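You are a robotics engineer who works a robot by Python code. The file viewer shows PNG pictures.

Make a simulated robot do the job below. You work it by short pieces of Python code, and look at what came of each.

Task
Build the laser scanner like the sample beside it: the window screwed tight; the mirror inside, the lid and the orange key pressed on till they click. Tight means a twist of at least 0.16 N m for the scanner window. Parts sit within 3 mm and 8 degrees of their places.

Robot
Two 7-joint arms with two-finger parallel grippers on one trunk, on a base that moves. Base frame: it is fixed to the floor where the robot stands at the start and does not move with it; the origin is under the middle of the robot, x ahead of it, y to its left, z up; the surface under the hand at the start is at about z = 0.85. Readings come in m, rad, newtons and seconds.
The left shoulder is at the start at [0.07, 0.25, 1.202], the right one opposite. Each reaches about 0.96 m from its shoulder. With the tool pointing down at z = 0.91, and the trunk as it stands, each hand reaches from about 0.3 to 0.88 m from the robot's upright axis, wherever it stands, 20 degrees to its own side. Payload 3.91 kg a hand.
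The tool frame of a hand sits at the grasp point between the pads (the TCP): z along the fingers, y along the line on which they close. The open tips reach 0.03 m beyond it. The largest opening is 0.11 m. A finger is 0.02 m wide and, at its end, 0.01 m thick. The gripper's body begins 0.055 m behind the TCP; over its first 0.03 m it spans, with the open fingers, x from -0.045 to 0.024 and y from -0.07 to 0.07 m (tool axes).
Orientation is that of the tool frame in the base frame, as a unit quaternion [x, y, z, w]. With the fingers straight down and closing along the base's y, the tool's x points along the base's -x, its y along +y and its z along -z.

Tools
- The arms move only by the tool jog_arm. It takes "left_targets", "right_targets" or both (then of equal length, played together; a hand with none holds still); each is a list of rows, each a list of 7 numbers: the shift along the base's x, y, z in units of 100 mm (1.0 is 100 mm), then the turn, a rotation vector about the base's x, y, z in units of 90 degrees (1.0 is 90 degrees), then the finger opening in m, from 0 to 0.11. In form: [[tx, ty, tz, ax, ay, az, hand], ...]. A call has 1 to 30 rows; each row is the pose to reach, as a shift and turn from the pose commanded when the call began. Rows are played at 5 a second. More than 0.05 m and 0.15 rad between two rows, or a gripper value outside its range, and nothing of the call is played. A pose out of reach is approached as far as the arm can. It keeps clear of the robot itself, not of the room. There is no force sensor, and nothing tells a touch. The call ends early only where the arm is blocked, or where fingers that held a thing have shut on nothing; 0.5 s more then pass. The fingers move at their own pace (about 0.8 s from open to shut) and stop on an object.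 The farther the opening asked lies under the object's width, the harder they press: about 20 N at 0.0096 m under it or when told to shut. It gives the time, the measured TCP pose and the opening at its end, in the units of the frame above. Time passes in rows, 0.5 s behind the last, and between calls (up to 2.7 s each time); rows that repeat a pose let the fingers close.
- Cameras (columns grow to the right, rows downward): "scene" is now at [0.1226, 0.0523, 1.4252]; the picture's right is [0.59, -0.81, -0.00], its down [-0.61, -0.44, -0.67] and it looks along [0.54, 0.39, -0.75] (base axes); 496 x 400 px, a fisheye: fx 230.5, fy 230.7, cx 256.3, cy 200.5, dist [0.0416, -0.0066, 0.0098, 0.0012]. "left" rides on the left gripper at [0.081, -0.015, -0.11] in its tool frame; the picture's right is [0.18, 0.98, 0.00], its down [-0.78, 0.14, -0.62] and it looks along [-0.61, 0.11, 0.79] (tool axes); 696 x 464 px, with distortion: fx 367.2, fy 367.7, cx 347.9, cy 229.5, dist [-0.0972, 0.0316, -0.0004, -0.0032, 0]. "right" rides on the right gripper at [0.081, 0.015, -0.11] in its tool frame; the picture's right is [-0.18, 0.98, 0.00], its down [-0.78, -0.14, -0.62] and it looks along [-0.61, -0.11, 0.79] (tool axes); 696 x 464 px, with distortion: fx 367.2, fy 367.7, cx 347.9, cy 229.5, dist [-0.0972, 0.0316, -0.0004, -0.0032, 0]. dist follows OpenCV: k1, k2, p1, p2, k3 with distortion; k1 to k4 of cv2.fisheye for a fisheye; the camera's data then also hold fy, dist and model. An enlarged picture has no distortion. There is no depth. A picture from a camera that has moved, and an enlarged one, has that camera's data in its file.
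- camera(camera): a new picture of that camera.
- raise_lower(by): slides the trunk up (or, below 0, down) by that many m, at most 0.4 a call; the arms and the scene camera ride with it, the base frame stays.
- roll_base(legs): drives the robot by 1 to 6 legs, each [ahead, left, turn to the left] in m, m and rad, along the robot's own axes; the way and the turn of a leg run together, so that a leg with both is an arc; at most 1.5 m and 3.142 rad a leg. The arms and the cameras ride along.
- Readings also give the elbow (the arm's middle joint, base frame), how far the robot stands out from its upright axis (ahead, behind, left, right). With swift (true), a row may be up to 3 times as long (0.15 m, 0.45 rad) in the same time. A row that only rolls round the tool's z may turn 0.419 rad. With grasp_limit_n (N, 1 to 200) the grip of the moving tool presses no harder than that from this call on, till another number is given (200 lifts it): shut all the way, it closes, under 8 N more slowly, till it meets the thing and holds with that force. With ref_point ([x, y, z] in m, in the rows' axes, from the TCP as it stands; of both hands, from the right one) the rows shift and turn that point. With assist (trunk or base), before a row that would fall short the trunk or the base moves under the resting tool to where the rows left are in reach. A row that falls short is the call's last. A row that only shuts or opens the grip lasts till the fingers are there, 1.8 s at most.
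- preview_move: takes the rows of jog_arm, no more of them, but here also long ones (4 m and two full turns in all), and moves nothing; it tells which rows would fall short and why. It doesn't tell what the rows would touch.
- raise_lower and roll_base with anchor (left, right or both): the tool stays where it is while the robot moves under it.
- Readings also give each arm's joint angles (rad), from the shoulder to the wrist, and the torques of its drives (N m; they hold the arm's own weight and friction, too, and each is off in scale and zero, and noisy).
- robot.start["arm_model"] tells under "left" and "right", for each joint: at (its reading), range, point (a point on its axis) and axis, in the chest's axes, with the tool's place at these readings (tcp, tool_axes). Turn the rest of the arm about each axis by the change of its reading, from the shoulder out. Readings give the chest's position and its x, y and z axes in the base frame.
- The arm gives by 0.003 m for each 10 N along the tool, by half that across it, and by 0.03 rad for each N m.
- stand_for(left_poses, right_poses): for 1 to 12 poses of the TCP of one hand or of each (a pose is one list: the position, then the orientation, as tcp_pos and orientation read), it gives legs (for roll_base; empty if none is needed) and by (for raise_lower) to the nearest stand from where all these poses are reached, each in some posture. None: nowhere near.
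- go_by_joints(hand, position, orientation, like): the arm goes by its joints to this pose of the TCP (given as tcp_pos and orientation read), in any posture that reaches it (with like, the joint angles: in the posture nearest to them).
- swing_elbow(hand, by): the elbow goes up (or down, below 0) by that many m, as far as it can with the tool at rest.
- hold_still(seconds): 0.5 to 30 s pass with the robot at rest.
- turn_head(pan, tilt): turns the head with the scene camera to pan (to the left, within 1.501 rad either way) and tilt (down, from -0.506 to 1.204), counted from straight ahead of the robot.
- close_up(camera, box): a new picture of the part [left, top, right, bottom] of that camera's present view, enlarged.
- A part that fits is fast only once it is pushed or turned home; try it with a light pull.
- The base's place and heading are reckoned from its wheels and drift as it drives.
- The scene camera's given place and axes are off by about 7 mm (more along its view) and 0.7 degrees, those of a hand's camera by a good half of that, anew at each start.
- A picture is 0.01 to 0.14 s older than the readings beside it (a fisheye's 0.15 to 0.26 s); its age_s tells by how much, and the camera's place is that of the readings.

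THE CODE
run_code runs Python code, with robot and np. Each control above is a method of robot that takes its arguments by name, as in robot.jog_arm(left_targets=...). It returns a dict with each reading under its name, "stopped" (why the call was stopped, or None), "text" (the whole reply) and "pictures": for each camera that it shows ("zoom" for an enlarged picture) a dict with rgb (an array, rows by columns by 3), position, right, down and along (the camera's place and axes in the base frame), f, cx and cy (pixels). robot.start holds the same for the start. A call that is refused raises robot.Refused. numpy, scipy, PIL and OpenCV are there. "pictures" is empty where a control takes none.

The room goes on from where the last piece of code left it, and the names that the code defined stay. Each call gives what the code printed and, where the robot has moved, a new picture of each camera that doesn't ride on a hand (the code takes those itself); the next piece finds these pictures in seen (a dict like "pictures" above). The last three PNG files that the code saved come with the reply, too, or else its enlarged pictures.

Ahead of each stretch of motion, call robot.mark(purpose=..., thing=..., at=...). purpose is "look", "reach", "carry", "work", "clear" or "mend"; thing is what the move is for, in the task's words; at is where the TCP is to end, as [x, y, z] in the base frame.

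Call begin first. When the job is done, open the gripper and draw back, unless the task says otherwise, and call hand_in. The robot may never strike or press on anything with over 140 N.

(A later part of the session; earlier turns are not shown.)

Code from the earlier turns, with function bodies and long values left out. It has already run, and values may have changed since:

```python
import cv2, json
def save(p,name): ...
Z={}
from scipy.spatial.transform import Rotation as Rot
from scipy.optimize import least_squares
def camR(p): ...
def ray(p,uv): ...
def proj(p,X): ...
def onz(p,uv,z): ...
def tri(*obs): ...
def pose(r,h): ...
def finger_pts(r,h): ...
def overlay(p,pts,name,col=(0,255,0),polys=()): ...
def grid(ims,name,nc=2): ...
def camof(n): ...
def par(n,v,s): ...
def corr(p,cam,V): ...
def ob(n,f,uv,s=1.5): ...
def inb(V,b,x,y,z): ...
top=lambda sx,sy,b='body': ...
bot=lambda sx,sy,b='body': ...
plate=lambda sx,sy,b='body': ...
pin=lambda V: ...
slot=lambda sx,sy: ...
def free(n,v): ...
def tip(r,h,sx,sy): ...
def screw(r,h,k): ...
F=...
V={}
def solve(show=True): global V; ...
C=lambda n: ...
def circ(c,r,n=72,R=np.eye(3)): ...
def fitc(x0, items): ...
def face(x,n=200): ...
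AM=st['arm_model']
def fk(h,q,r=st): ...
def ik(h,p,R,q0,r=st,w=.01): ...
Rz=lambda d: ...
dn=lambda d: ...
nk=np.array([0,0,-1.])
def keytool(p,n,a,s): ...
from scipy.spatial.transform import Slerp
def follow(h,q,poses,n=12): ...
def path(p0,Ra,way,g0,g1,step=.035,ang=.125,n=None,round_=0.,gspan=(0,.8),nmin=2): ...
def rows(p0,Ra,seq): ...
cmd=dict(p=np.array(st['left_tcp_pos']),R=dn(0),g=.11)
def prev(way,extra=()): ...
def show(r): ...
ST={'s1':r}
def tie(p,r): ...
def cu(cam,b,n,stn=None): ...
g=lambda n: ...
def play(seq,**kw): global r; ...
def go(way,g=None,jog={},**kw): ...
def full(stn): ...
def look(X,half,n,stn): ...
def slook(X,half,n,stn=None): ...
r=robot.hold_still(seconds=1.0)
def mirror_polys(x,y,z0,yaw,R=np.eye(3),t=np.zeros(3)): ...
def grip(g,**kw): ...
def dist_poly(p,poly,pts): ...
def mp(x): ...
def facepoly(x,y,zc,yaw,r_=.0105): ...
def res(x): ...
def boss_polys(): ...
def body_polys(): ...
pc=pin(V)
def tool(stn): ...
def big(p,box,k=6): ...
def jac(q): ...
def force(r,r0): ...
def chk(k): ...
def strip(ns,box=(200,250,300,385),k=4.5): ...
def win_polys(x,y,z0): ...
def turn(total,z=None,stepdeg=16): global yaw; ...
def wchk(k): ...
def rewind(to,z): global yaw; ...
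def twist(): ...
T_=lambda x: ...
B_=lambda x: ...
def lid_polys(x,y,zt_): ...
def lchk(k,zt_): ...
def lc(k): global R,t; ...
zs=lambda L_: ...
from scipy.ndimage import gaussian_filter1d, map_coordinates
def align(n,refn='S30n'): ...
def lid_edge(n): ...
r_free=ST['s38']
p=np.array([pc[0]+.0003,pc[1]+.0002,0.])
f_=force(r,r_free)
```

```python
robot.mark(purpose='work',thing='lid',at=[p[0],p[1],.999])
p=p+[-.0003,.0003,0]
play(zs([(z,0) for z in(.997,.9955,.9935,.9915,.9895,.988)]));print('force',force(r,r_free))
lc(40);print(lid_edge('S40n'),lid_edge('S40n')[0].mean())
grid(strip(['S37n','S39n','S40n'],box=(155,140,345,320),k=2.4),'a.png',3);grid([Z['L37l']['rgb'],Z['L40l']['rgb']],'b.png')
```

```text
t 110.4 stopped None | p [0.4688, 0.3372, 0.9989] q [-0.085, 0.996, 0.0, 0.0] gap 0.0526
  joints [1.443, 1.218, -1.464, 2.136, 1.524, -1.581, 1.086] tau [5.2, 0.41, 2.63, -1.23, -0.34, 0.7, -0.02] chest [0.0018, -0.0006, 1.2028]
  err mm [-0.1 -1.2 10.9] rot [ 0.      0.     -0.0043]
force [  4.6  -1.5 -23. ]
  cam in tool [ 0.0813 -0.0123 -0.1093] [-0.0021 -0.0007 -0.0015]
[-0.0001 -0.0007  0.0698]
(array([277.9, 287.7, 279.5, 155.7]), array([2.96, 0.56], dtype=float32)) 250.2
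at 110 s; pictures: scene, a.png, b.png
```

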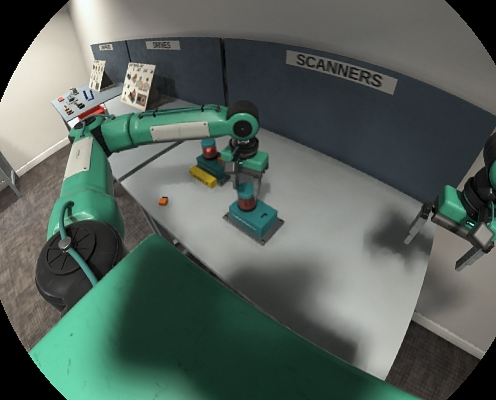

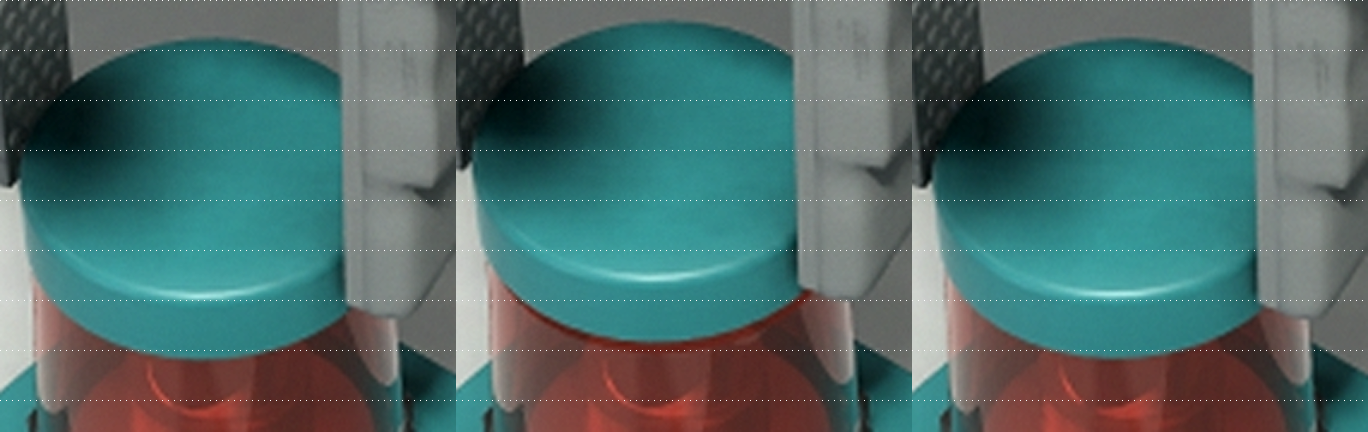

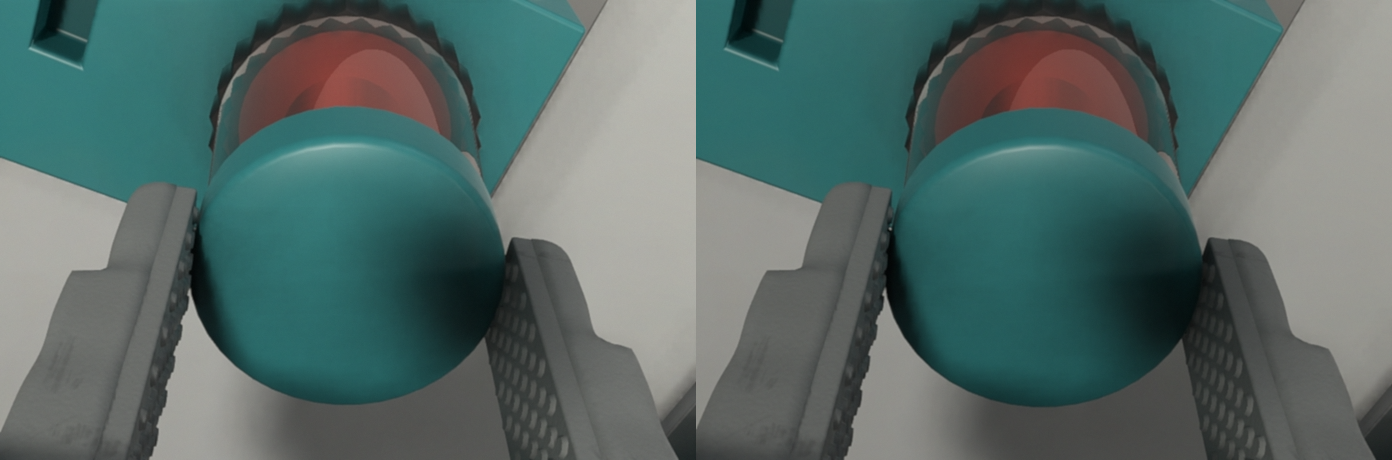

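```python
r_free={'left_joint torques':np.mean([ST[k]['left_joint torques'] for k in('s29','s33','s35','s38')],0)}
robot.mark(purpose='work',thing='lid',at=[p[0],p[1],1.0])
play(zs([(z,0) for z in(.991,.994,.9965,.998,.999,.9993)]));print('force',force(r,r_free))
lc(41);print(lid_edge('S41n'),lid_edge('S41n')[0].mean())
grid(strip(['S37n','S40n','S41n'],box=(155,140,345,320),k=2.4),'a.png',3);grid([Z['L40l']['rgb'],Z['L41l']['rgb']],'b.png')
```

```text
t 111.7 stopped None | p [0.4689, 0.3373, 0.9988] q [-0.086, 0.996, 0.0, 0.0] gap 0.0524
  joints [1.443, 1.222, -1.461, 2.143, 1.527, -1.587, 1.091] tau [15.36, 3.44, 11.73, -0.05, -0.1, -0.08, 0.02] chest [0.0046, 0.0012, 1.2042]
  err mm [ 0.  -1.1 -0.5] rot [ 0.      0.     -0.0023]
force [0.8 1.3 5.5]
  cam in tool [ 0.0807 -0.0127 -0.1096] [-0.0003  0.0016  0.0002]
[ 0.     -0.0006  0.0697]
(array([277.9, 287.3, 279. , 154.6]), array([0.47, 1.77], dtype=float32)) 249.70000000000002
at 112 s; pictures: scene, a.png, b.png
```

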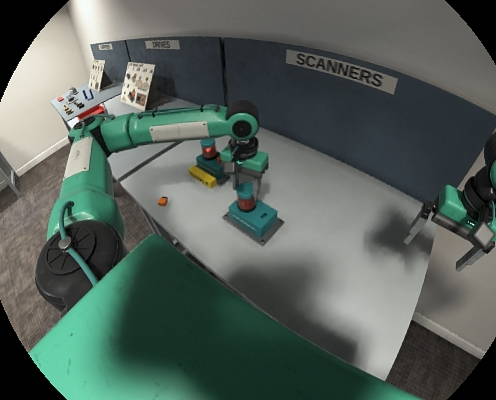

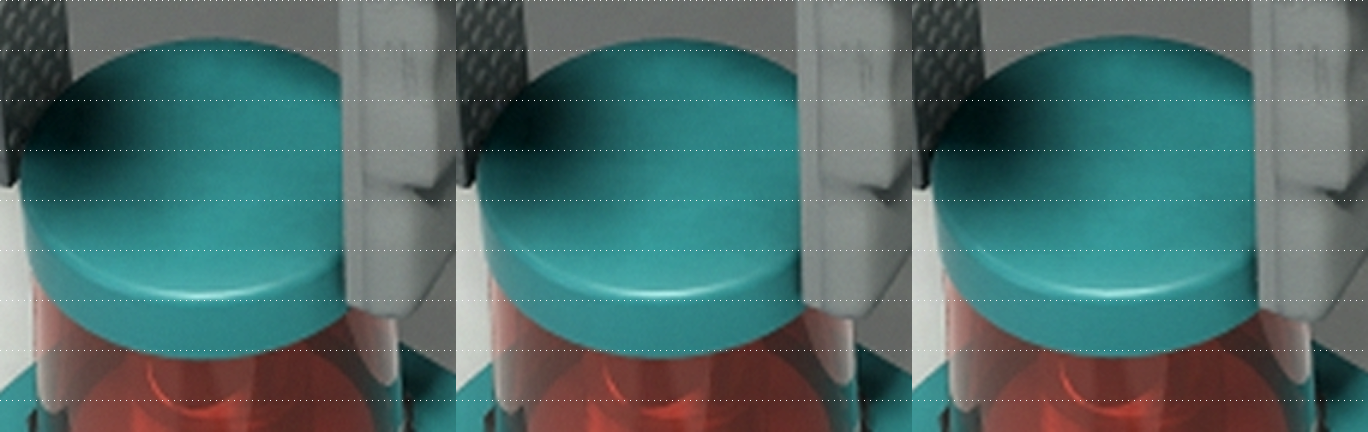

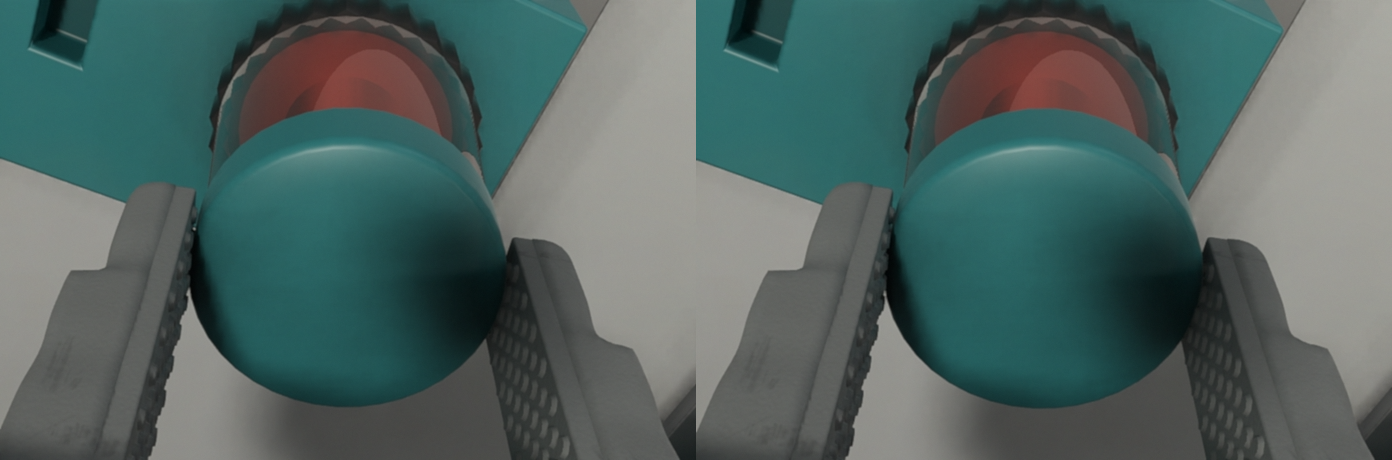

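```python
robot.mark(purpose='clear',thing='lid',at=[p[0],p[1],.9965])
play(zs([(.9965,0),(.9965,.07)]))
lc(42);print(lid_edge('S42n'),lid_edge('S42n')[0].mean())
cu('scene',[143,181,183,221],'key2','sc6')
# box model of the key: origin at centre of the orange/black interface
def keyframe(x): 
    pk=np.array([np.cos(x[2]),np.sin(x[2]),0]);return np.array([x[0],x[1],x[3]+x[6]/2]),np.stack([pk,np.cross(pk,nk),-nk],1)
def kpt(x,a,b,c,plug=False):
    o,M=keyframe(x)
    return o+M@(np.array([a*x[7],b*x[8]/2,c*x[9]/2]) if plug else np.array([a*x[4],b*x[5]/2,c*x[6]/2]))
ko=[('Lkey',(-1,1,1),(407,115)),('Lkey',(-1,-1,1),(249,174)),('Lkey',(0,-1,1),(280,313)),('Lkey',(0,1,1),(433,258)),('Lkey',(-1,1,-1),(391,103)),('Lkey',(-1,-1,-1),(239,159)),
 ('Lkey',(1,1,1,1),(417,320)),('Lkey',(1,-1,1,1),(311,357)),('key',(1,1,1,1),(250,210)),('key',(1,-1,1,1),(296,213)),
 ('key',(0,1,1),(229,223)),('key',(0,-1,1),(294,227)),('key',(-1,1,1),(206,264)),('key',(-1,-1,1),(273,270)),('key',(-1,1,-1),(218,290)),('key',(-1,-1,-1),(283,294))]
def res(x): return np.r_[np.concatenate([proj(C(n),kpt(x,*a_))[0]-uv for n,a_,uv in ko]),(x[3]-.85)/.0005]
s=least_squares(res,[.354,.622,.51,.85,.024,.028,.014,.009,.02,.009],x_scale=[.001,.001,.02]+[.001]*7);kx=s.x;print(kx,np.degrees(kx[2]),s.fun.std())
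def key_polys(o,M,x=None):
    x=kx if x is None else x;out=[]
    for c in(-1,1):
        out.append(np.array([o+M@[a_*x[4],b_*x[5]/2,c*x[6]/2] for a_,b_ in[(-1,-1),(-1,1),(0,1),(0,-1)]]))
        out.append(np.array([o+M@[a_*x[7],b_*x[8]/2,c*x[9]/2] for a_,b_ in[(1,-1),(1,1),(0,1),(0,-1)]]))
    return out
grid([overlay(C(n),None,None,polys=key_polys(*keyframe(kx))) for n in('Lkey','key2')],'a.png')
```

```text
t 112.4 stopped None | p [0.4692, 0.3405, 0.9959] q [-0.086, 0.996, -0.001, 0.0] gap 0.0695
  joints [1.442, 1.222, -1.461, 2.142, 1.525, -1.583, 1.087] tau [13.07, 1.77, 9.41, 0.36, 0.3, -0.07, -0.04] chest [0.0044, 0.0012, 1.2045]
  err mm [ 0.3  2.1 -0.6] rot [-0.002  -0.0002 -0.0023]
  cam in tool [ 0.0802 -0.0162 -0.1107] [-0.0008  0.0014  0.0001]
[0.0003 0.0026 0.0668]
(array([278.1, 287.7, 279.4, 154.8]), array([0.86, 2.23], dtype=float32)) 250.0
[0.354  0.6215 0.507  0.8492 0.0238 0.0277 0.0144 0.0101 0.0198 0.0093] 29.04998850439505 0.7751996798010201
at 112 s; pictures: scene, a.png
```

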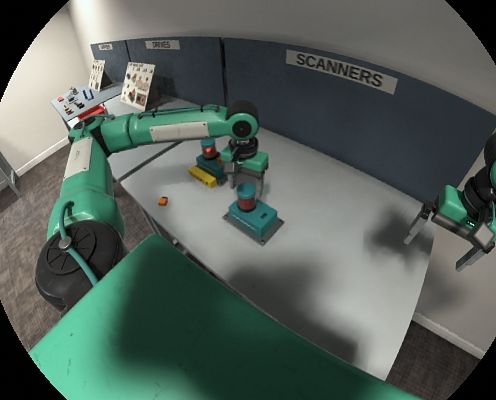

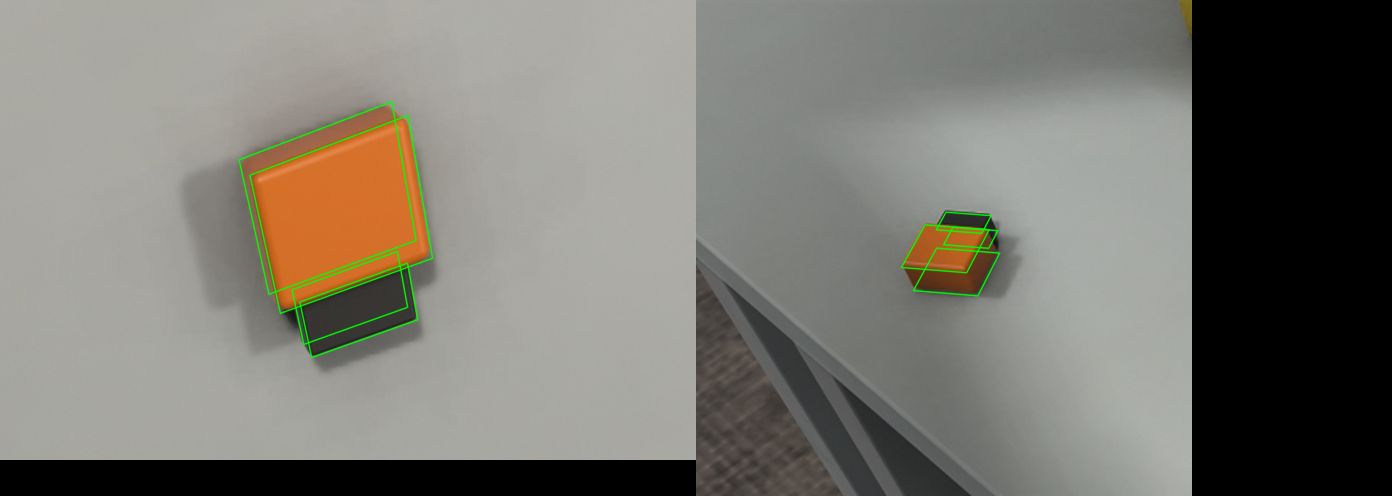

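```python
ko_,kM=keyframe(kx);pk=kM[:,0];by=Rz(np.degrees(V['body'][2]))[:,1]
so=inb(V,'body',0,V['slot'][1],V['ztop'][0]);sM=np.stack([nk,np.cross(nk,by),-by],1);print(so,np.linalg.det(kM),np.linalg.det(sM))
def keyposes(a,s=1):
    Ra=keytool(pk,nk,a,s);ar=np.radians(a)
    tipc=ko_+pk*(-.003-.01*np.cos(ar));tipc[2]=.8515+.01*np.sin(ar);pa=tipc-.03*Ra[:,2]
    T=sM@kM.T;return pa,Ra,so+T@(pa-ko_),T@Ra
rng=np.random.default_rng(0);rgL=np.array(AM['left']['range'])
def scan(p_,R_,n=14):
    out=[]
    for i in range(n):
        q0=rgL[:,0]+(rgL[:,1]-rgL[:,0])*(.1+.8*rng.random(7));q0[5]=-abs(q0[5]);q0[4]=1
        q,e=ik('left',p_,R_,q0,w=.005)
        if e<.003: out.append((np.minimum(q-rgL[:,0],rgL[:,1]-q).min().round(2),q.round(2),fk('left',q)[2][3].round(2)))
    for o in sorted(out,key=lambda o:-o[0])[:5]: print('   ',*o)
for a in(45,58):
    pa,Ra,pb,Rb=keyposes(a);print(a,pa,pb);scan(pa,Ra);print();scan(pb,Rb)
    way=[(cmd['p']+[0,0,.04],cmd['R']),(pa-.08*Ra[:,2]+[0,0,.02],Ra),(pa,Ra),(pa+[0,0,.12],Ra),(pb+[-.02,-.02,.09],Rb),(pb,Rb)]
    print(robot.preview_move(left_targets=rows(cmd['p'],cmd['R'],[(a_,b_,.06) for a_,b_ in way]))['text'])
```

```text
[0.465  0.274  0.9064] 1.0 1.0000000000000002
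45 [0.3267 0.6063 0.8798] [0.4636 0.2506 0.9377]
    0.28 [ 1.72  2.13 -2.27  2.23  0.33 -0.71  1.22] [-0.13  0.6   1.16]
    0.28 [ 1.68  0.25  2.25  2.23 -0.5  -1.44 -2.33] [0.45 0.37 1.23]
    0.28 [ 1.54  0.16  2.18  2.23 -0.44 -1.52 -2.17] [0.46 0.33 1.18]
    0.28 [-0.32  0.19  0.94  2.23  0.54 -1.36 -0.12] [-0.04  0.34  0.83]
    0.28 [-0.21  0.11  1.    2.23  0.51 -1.43 -0.25] [-0.    0.31  0.81]

    0.01 [ 2.05  0.24 -2.56  2.07  1.61 -1.41 -0.07] [0.42 0.33 1.37]
    0.0 [ 1.58  0.6  -1.96  2.07  1.28 -2.01 -0.14] [0.41 0.46 1.2 ]
    0.0 [ 1.58  0.6  -1.96  2.07  1.28 -2.01 -0.14] [0.41 0.46 1.2 ]
    0.0 [ 1.58  0.6  -1.96  2.07  1.28 -2.01 -0.14] [0.41 0.46 1.2 ]
    0.0 [ 1.58  0.6  -1.96  2.07  1.28 -2.01 -0.14] [0.41 0.46 1.2 ]
every row is in reach
58 [0.3246 0.6051 0.8759] [0.4638 0.2545 0.9401]
    0.28 [ 0.46  1.87 -1.57  2.23 -0.57 -0.91  2.44] [0.03 0.64 1.29]
    0.28 [ 0.36  1.87 -1.49  2.23 -0.57 -0.93  2.48] [0.04 0.64 1.3 ]
    0.28 [-0.65  0.3   0.79  2.23  0.52 -0.84  0.17] [-0.15  0.38  0.89]
    0.28 [-0.85  0.5   0.71  2.23  0.36 -0.71  0.55] [-0.18  0.45  0.96]
    0.23 [-0.93  0.58  0.69  2.23  0.28 -0.67  0.71] [-0.18  0.48  0.99]

    0.27 [ 1.92  0.58 -2.29  2.12  1.46 -1.53 -0.16] [0.4  0.46 1.31]
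    0.25 [ 1.69  0.7  -2.01  2.12  1.34 -1.76 -0.2 ] [0.39 0.49 1.23]
    0.22 [ 1.66  0.71 -1.98  2.12  1.33 -1.79 -0.21] [0.38 0.5  1.22]
    0.09 [ 2.06  0.45 -2.48  2.12  1.55 -1.33 -0.15] [0.4  0.41 1.36]
    0.08 [ 1.48  0.75 -1.76  2.12  1.24 -1.93 -0.25] [0.37 0.51 1.17]
left hand would fall short: row 2, 5 (row 2: joint 4 at its end (1 is at the shoulder); short by 0.163 m and 0.541 rad; another posture of the arm reaches the last pose; with assist the robot looks for a place from which the rows are in reach)
at 112 s; pictures: scene
```

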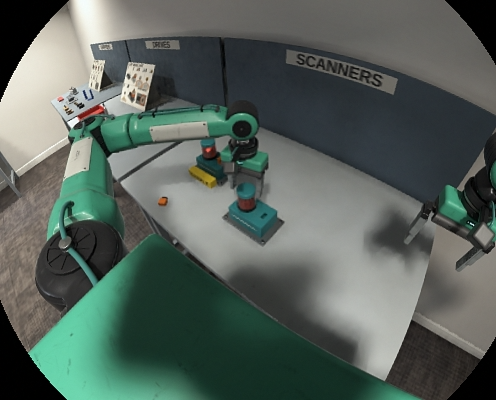

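```python
pa,Ra,pb,Rb=keyposes(45)
mid=lambda A,B,u:Slerp([0,1],Rot.from_matrix([A,B]))(u).as_matrix()
pre=pa-.015*Ra[:,2]+[0,0,.02]
seq=path(cmd['p'],cmd['R'],[(cmd['p']+[0,0,.045],cmd['R']),([.36,.575,.99],mid(cmd['R'],Ra,.6)),(pre,Ra)],.07,.056,round_=1.,step=.032,gspan=(.4,.9))
rest=[(pa,Ra,.056),(pa+[0.01,0,.06],Ra,.056),(np.array([.40,.50,1.05]),mid(Ra,Rb,.3),.056),(np.array([.45,.24,1.05]),mid(Ra,Rb,.9),.056),(pb+[0,-.01,.04],Rb,.056),(pb,Rb,.056)]
tx=robot.preview_move(left_targets=rows(cmd['p'],cmd['R'],seq+rest))['text'];print(len(seq),tx)
print('min wrist dist',min(np.linalg.norm(p_-.19*R_[:,2]-[.07,.25,1.202]) for p_,R_,_ in seq+rest))
if tx.startswith('every row'):
    robot.mark(purpose='reach',thing='orange key',at=pa.tolist())
    play(seq);print(r['left_elbow'])
    a=full('s43');look(ko_-.008*pk,60,'L43k','s43');slook(ko_,20,'S43k','sc6')
    grid([a]+[overlay(C(n),None,None,polys=key_polys(ko_,kM)) for n in('L43k','S43k')]+[Z['L43k']['rgb']],'a.png')
```

```text
15 every row is in reach
min wrist dist 0.3155804778090458
t 115.9 stopped None | p [0.3186, 0.6013, 0.9097] q [-0.232, 0.894, 0.095, 0.371] gap 0.0554
  joints [1.567, 2.155, -2.103, 2.306, 0.386, -0.71, 1.236] tau [-3.74, -0.32, 8.81, 3.18, -0.22, 0.08, -0.12] chest [0.0031, 0.0007, 1.2025]
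  err mm [ 1.2  0.1 -0.7] rot [-0.0016 -0.0017 -0.0002]
[-0.1366, 0.5914, 1.1919]
  cam in tool [ 0.0812 -0.0131 -0.1101] [ 0.0016 -0.0002  0.0001]
at 116 s; pictures: scene, a.png
```

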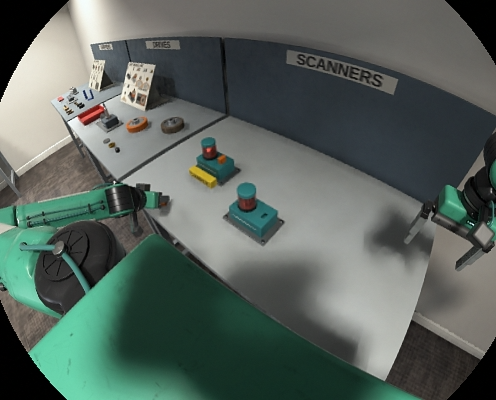

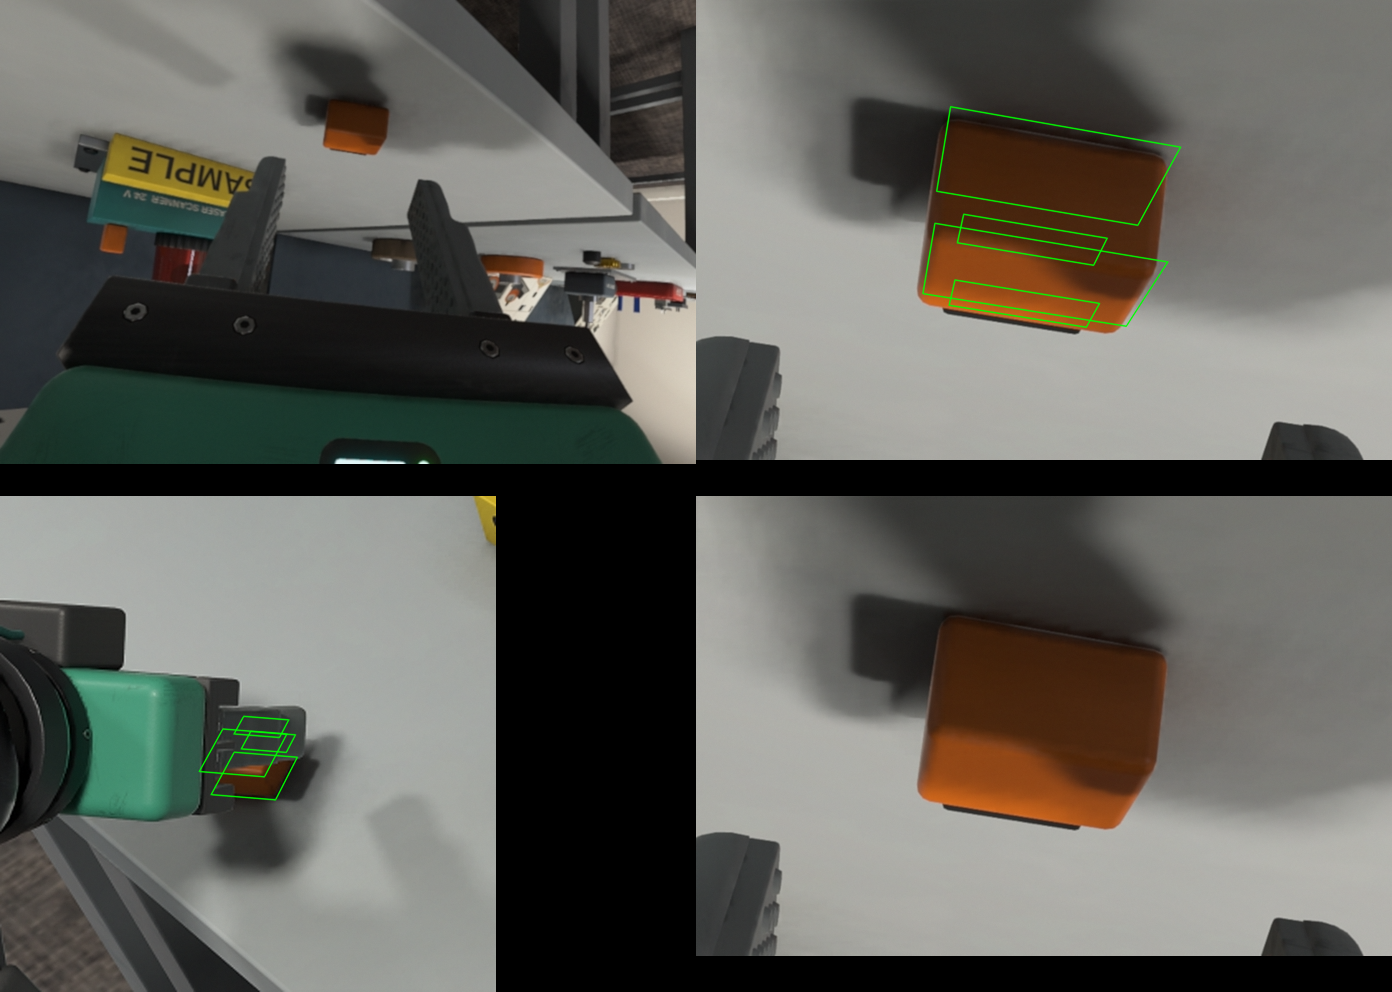

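```python
dk=np.array([0,0,.0008])-.001*Ra[:,1];ko_=ko_+dk;pa=pa+dk
go([(pa,Ra)],g=.048,step=.012)
a=full('s44');look(ko_-.008*pk,60,'L44k','s44');slook(ko_,20,'S44k','sc6')
grid([a]+[overlay(C(n),finger_pts(r,'left'),None,polys=key_polys(ko_,kM)) for n in('L44k','S44k')]+[Z['L44k']['rgb']],'a.png')
```

```text
t 117.4 stopped None | p [0.3281, 0.607, 0.8802] q [-0.232, 0.895, 0.093, 0.369] gap 0.0479
  joints [1.627, 2.103, -2.215, 2.239, 0.302, -0.691, 1.3] tau [-2.99, -0.38, 8.72, 3.39, -0.18, 0.08, -0.15] chest [0.0032, 0.0007, 1.2024]
  err mm [ 0.9  1.5 -0.4] rot [-0.0063  0.0016 -0.0017]
  cam in tool [ 0.0811 -0.013  -0.1097] [-0.0022 -0.0023 -0.0009]
at 117 s; pictures: scene, a.png
```

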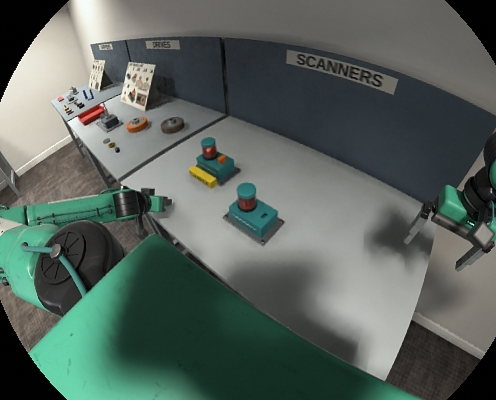

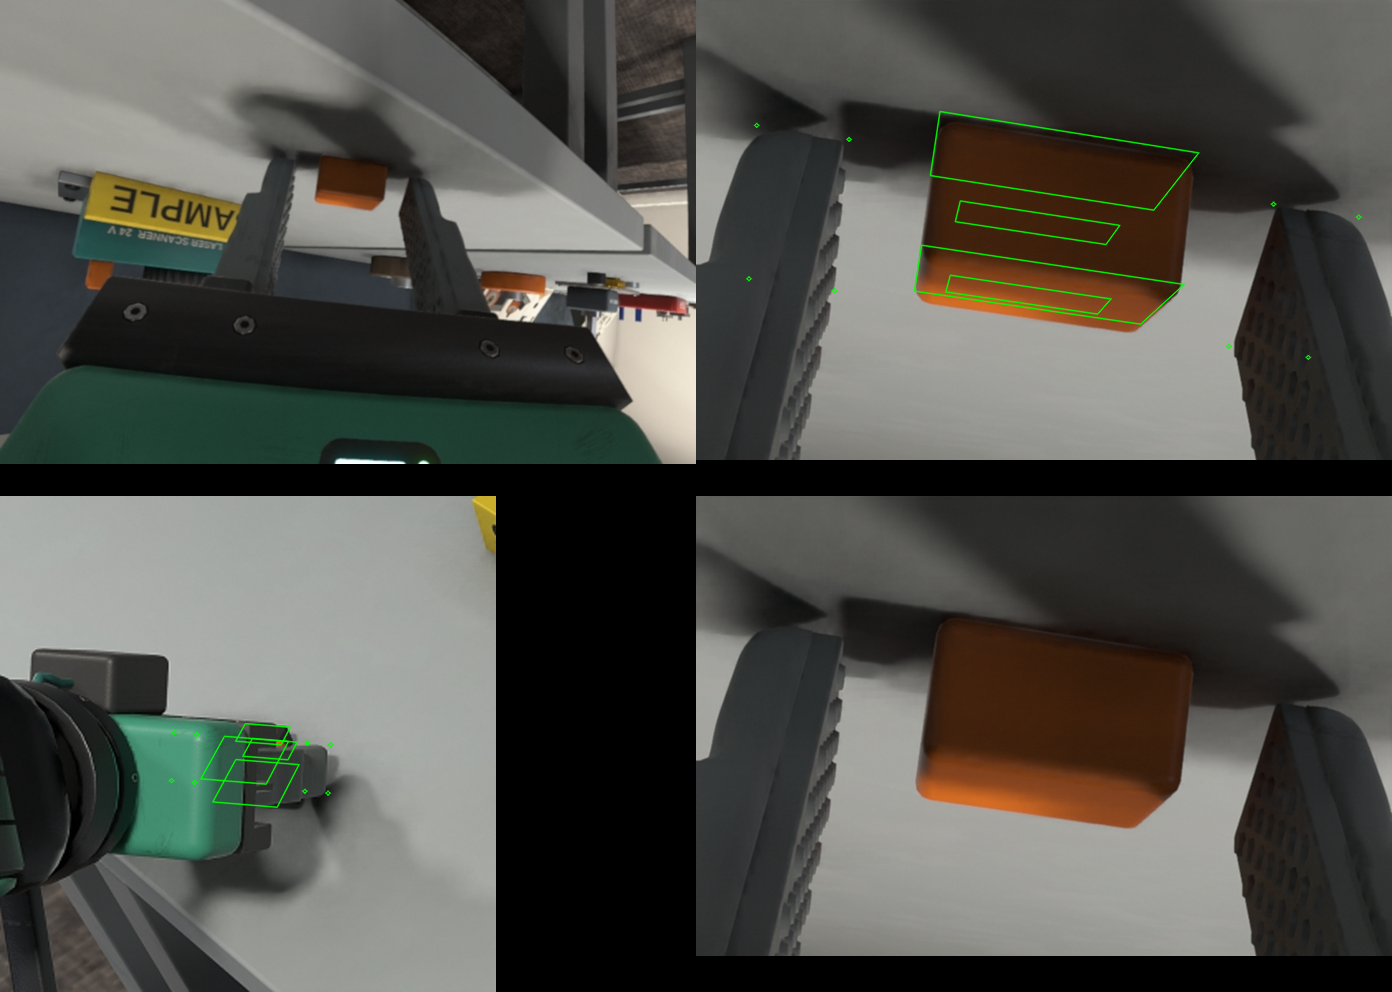

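```python
grip(0.);assert .024<r['left_finger_gap']<.031
a=full('s45');look(ko_-.008*pk,60,'L45k','s45')
key_t=Ra.T@(ko_-pa);key_R=Ra.T@kM
way=[(pa+[.005,0,.05],mid(Ra,Rb,.03)),([.40,.47,1.05],mid(Ra,Rb,.42)),([.452,.255,1.05],mid(Ra,Rb,.88)),(pb+[0,-.004,.07],Rb),(pb+[0,0,.018],Rb)]
seq=path(cmd['p'],cmd['R'],way,0,0,round_=1.2,step=.03)
pts=np.array([[x,y,z] for x in(-.01,.01) for y in(-.026,0,.026) for z in(.03,0,-.03)]+[[x,y,z] for x in(-.06,.024) for y in(-.07,-.035,0,.035,.07) for z in(-.055,-.11)]+[[.1,-.015,-.1]]+list(np.vstack(key_polys(key_t,key_R))))
def clear(p_,R_):
    X=pts@R_.T+p_;return np.hypot(np.maximum(np.linalg.norm(X[:,:2]-pc[:2],axis=1)-.03,0),np.maximum(X[:,2]-.98,0)).min()
print(np.array([clear(p_,R_) for p_,R_,_ in seq]).round(3))
tx=robot.preview_move(left_targets=rows(cmd['p'],cmd['R'],seq+[(pb-[0,0,.008],Rb,0)]))['text'];print(len(seq),tx)
if tx.startswith('every row') and min(clear(p_,R_) for p_,R_,_ in seq)>.02:
    robot.mark(purpose='carry',thing='orange key',at=pb.tolist())
    play(seq);print(r['left_elbow'])
    a=full('s46');t,R=pose(r,'left');look(t+R@key_t,85,'L46k','s46');slook(so,12,'S46k','sc6')
    pol=key_polys(t+R@key_t,R@key_R)+body_polys()
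    grid([a,overlay(C('L46k'),None,None,polys=pol),overlay(big(C('S46k'),(150,130,350,330),3),None,None,polys=pol),Z['L46k']['rgb']],'a.png')
```

```text
t 118.2 stopped None | p [0.3276, 0.6066, 0.8799] q [-0.231, 0.894, 0.095, 0.372] gap 0.027
  joints [1.632, 2.107, -2.224, 2.241, 0.286, -0.691, 1.307] tau [-2.07, -0.76, 8.36, 2.97, -0.24, 0.15, -0.04] chest [0.0031, 0.0007, 1.2024]
  err mm [ 0.4  1.1 -0.7] rot [-0.0004 -0.0033 -0.0021]
  cam in tool [ 0.0807 -0.0131 -0.1096] [-0.0011  0.0001 -0.0015]
[0.201 0.195 0.182 0.162 0.142 0.125 0.111 0.102 0.098 0.096 0.093 0.076 0.059 0.042 0.029 0.022 0.021 0.023 0.028 0.031 0.032 0.03  0.03  0.029 0.028]
25 every row is in reach
t 123.6 stopped None | p [0.4631, 0.2512, 0.957] q [0.671, 0.635, 0.278, -0.264] gap 0.027
  joints [1.85, 0.501, -2.217, 2.1, 1.463, -1.796, -0.084] tau [19.81, -0.77, 8.32, -0.21, 0.09, -0.75, -0.14] chest [0.0054, -0.0001, 1.2033]
  err mm [-0.5  0.6  1.3] rot [0.0014 0.0011 0.0052]
[0.4188, 0.4311, 1.2886]
  cam in tool [ 0.0807 -0.0154 -0.1098] [-0.0012  0.0007 -0.0015]
at 124 s; pictures: scene, a.png
```

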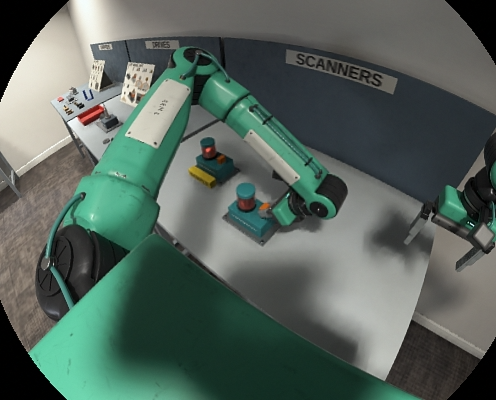

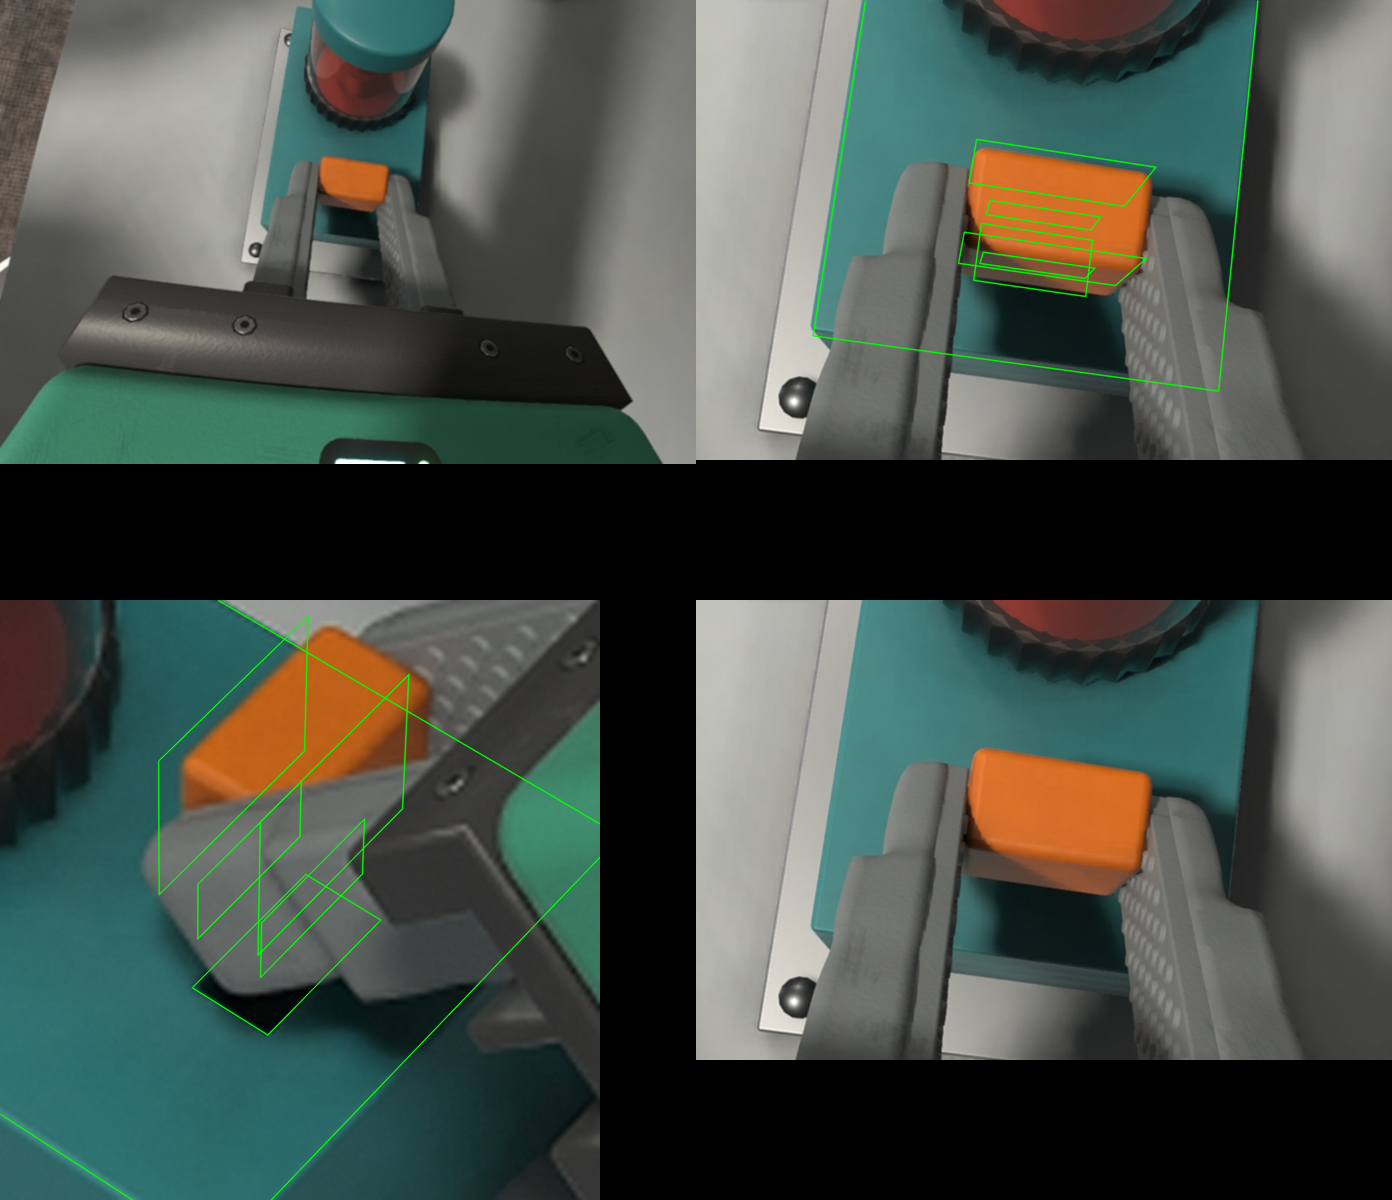

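```python
grid([cu('left',[295,143,415,223],'L46a','s46'),cu('left',[225,195,345,275],'L46b','s46'),cu('left',[245,0,365,80],'L46c','s46'),cu('left',[340,95,460,175],'L46d','s46')],'a.png')
for n in('L46b','L46c'):
    for k,f in F.items():
        u=proj(C(n),f(V))[0]
        if 0<u[0]<696 and 0<u[1]<460: print(n,k,u.round(1))
```

```text
L46b top_nearright [213.  182.1]
L46b plateNR [ 96.7 396.2]
L46b slot2 [558.5  62.7]
L46b boltNR [186.6 328.5]
L46c top_nearleft [306.6  54.5]
L46c pin [678.4 356.3]
L46c plateNL [217.1 176. ]
L46c boltNL [272.5 241.8]
at 124 s; pictures: a.png
```

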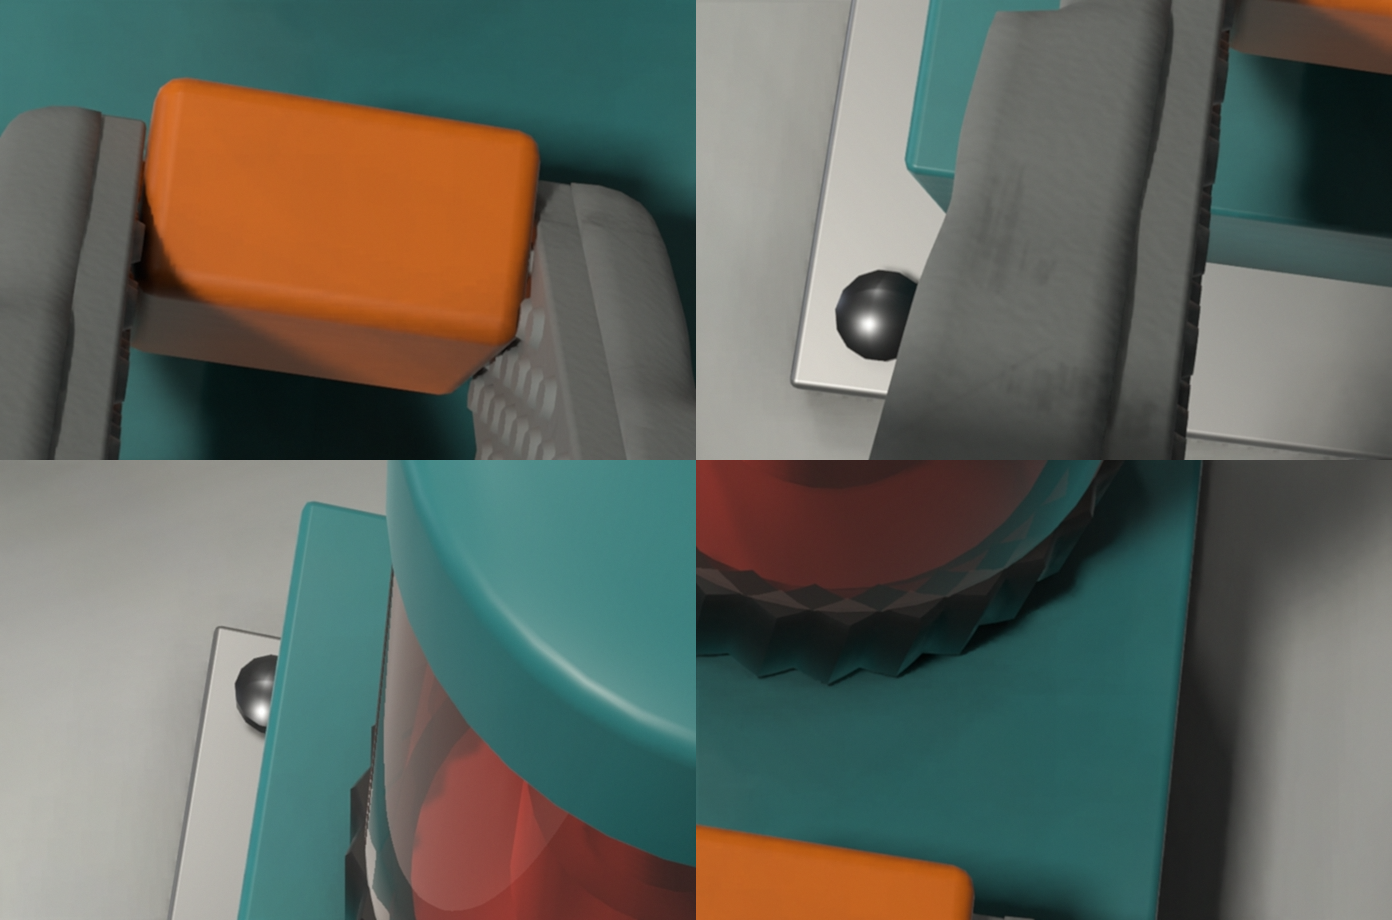

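```python
par('s46',[0]*6,[.0008]*3+[.0015]*3)
for f,uv in[(top(-1,-1),(210,167)),(plate(-1,-1),(95,385)),(F['boltNR'],(185,315))]: ob('L46b',f,uv,2)
for f,uv in[(top(-1,1),(306,43)),(plate(-1,1),(216,167)),(F['boltNL'],(271,234))]: ob('L46c',f,uv,2)
solve(False);print(V['s46']);so=inb(V,'body',0,V['slot'][1],V['ztop'][0]);pc=pin(V)
def sil(p_,pts,o,M,dims,rho):
    out=[];h=np.array(dims)/2-rho;c=o-M[:,0]*dims[0]/2
    for uv in pts:
        a_,d=ray(p_,uv);s0=(c-a_)@d;ss=s0+np.linspace(-.025,.025,1001);X=(a_+ss[:,None]*d-c)@M;q=np.abs(X)-h
        out.append((np.linalg.norm(np.maximum(q,0),axis=1)+np.minimum(q.max(1),0)).min()-rho)
    return np.array(out)*1e3
S46=big(C('S46k'),(150,130,350,330),3)
p46=[(185,78),(350,104),(515,130),(534,141),(539,160),(528,255),(518,330),(485,367),(445,394),(300,373),(150,351),(147,160),(157,95),(166,82)]
s46=[(181,200),(182,165),(250,95),(315,31),(332,27),(380,54),(425,80),(431,95),(428,150)]
p43=[(255,121),(360,137),(460,155),(470,175),(465,230),(459,270),(440,305),(415,333),(300,315),(235,305),(221,288),(231,215),(243,132)]
pL=[(300,137),(375,108),(398,110),(410,130),(420,195),(429,250),(420,263),(292,308),(275,302),(252,240),(243,170),(252,155)]
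p44=[(255,122),(370,140),(485,158),(497,175),(490,235),(483,290),(460,316),(435,333),(330,318),(235,304),(220,290),(231,205),(241,135)]
c46,c43,cL,c44=C('L46a'),C('L43k'),C('Lkey'),C('L44k')
def res(x):
    dims=x[6:9];rho=x[9];M=Rot.from_rotvec(x[3:6]).as_matrix()@sM;Mk=Rz(np.degrees(x[13]))@kM
    return np.r_[sil(c46,p46,x[:3],M,dims,rho)/.1,sil(S46,s46,x[:3]+x[14:17],M,dims,rho)/.2,sil(c43,p43,x[10:13],Mk,dims,rho)/.12,sil(c44,p44,x[10:13]+x[17:20],Mk,dims,rho)/.12,sil(cL,pL,x[10:13]+x[20:23],Mk,dims,rho)/.2,x[14:23]/.0007,x[3:6]/.01]
x0=np.r_[so+[0,0,.019],0,0,0,kx[4:7],.0015,ko_,0,np.zeros(9)]
s=least_squares(res,x0,x_scale=.001);x=s.x;print(x,s.fun.std())
kO=x[:3];kR=Rot.from_rotvec(x[3:6]).as_matrix()@sM
print('shoulder offset mm',(kO-so)*1e3,'plug tip',(kO+kR[:,0]*.01-so)*1e3,'tilt deg',np.degrees(x[3:6]),'in tool',tool('s46')[1].T@(kO-tool('s46')[0]))
kx[4:7]=x[6:9]
grid([overlay(c46,None,None,polys=key_polys(kO,kR)),overlay(S46,None,None,polys=key_polys(kO,kR)+body_polys())],'a.png')
```

```text
rms 0.5131766288334557
  big body [322. 169.] [ 2.0531 -0.1587]
[ 0.0002 -0.001   0.     -0.0003 -0.0001  0.0003]
[ 0.4647  0.2719  0.9261 -0.0034 -0.0082 -0.0029  0.0238  0.0279  0.0158  0.0019  0.3551  0.6212  0.8575  0.0006  0.0005  0.0001  0.0005  0.     -0.
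  0.0006 -0.0012  0.0001  0.0004] 0.7838797738353539
shoulder offset mm [-0.255  -2.1565 19.5111] plug tip [-0.1731 -2.1903  9.5115] tilt deg [-0.193  -0.4696 -0.1678] in tool [-0.0065  0.0002  0.0373]
at 124 s; pictures: a.png
```

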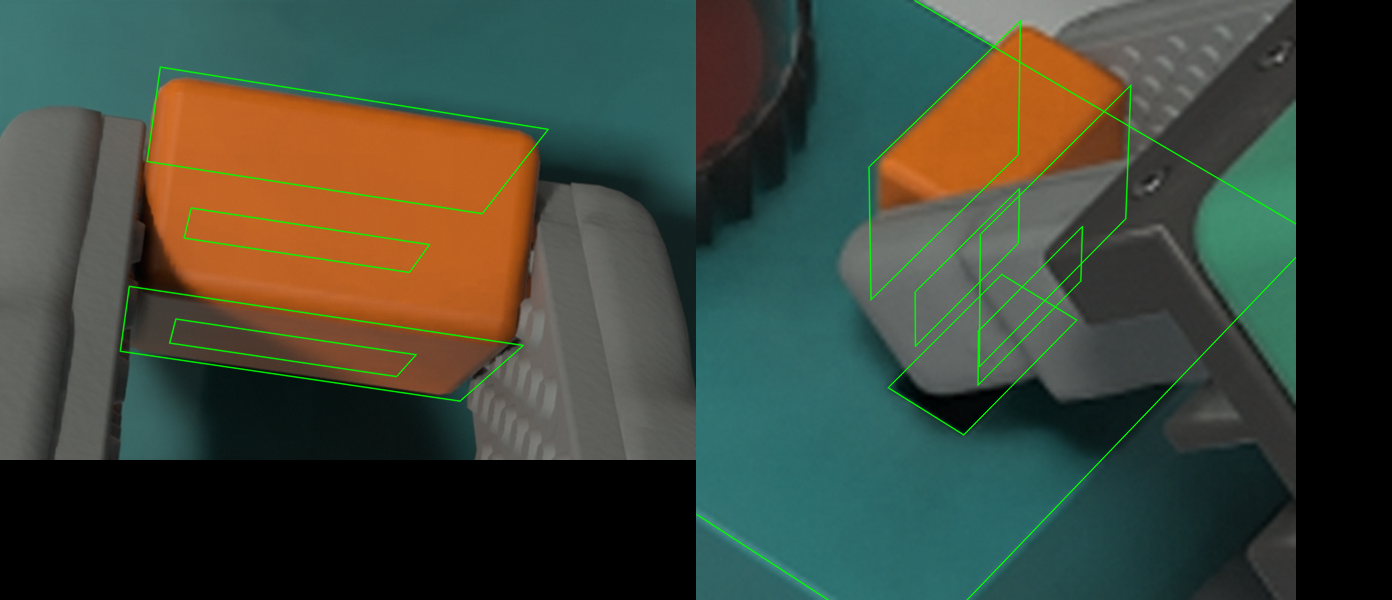

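```python
t46,R46=tool('s46');key_t=R46.T@(kO-t46);key_R=R46.T@kR
p=cmd['p']+[.0002,.0022,0]
play([(p-[0,0,d],cmd['R'],0) for d in(.0025,.0055,.0072)]);r_free=r
def kc(k):
    s_='s%d'%k;full(s_);cu('left',[295,143,415,223],'L%da'%k,s_);cu('left',[225,195,345,275],'L%db'%k,s_);slook(so,12,'S%dk'%k,'sc6')
    t,R=pose(r,'left');o=t+R@key_t;M=R@key_R;print('by readings: shoulder',(o-so)*1e3)
    pol=key_polys(o,M)+body_polys()
    grid([overlay(C('L%da'%k),None,None,polys=pol),overlay(C('L%db'%k),[plate(-1,-1)(V),V['bNR']],None,polys=pol),overlay(big(C('S%dk'%k),(150,150,350,350),3),None,None,polys=pol),big(C('S%dk'%k),(150,150,350,350),3)['rgb']],'a.png')
kc(47);print([proj(C('L47b'),f(V))[0] for f in(top(-1,-1),plate(-1,-1),F['boltNR'])])
```

```text
t 124.5 stopped None | p [0.4641, 0.2526, 0.9495] q [0.671, 0.635, 0.278, -0.262] gap 0.027
  joints [1.836, 0.503, -2.225, 2.093, 1.443, -1.787, -0.084] tau [19.73, -0.39, 7.67, 0.23, 0.08, -0.77, -0.05] chest [0.0054, -0.0002, 1.2033]
  err mm [ 0.3 -0.2  1. ] rot [-0.0013 -0.0014  0.0041]
  cam in tool [ 0.0823 -0.0139 -0.1084] [ 0.001   0.0035 -0.0001]
by readings: shoulder [ 0.6099  0.1956 11.9206]
[array([187.1831, 183.0401]), array([ 71.2273, 403.6158]), array([164.3319, 332.4353])]
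at 125 s; pictures: scene, a.png
```

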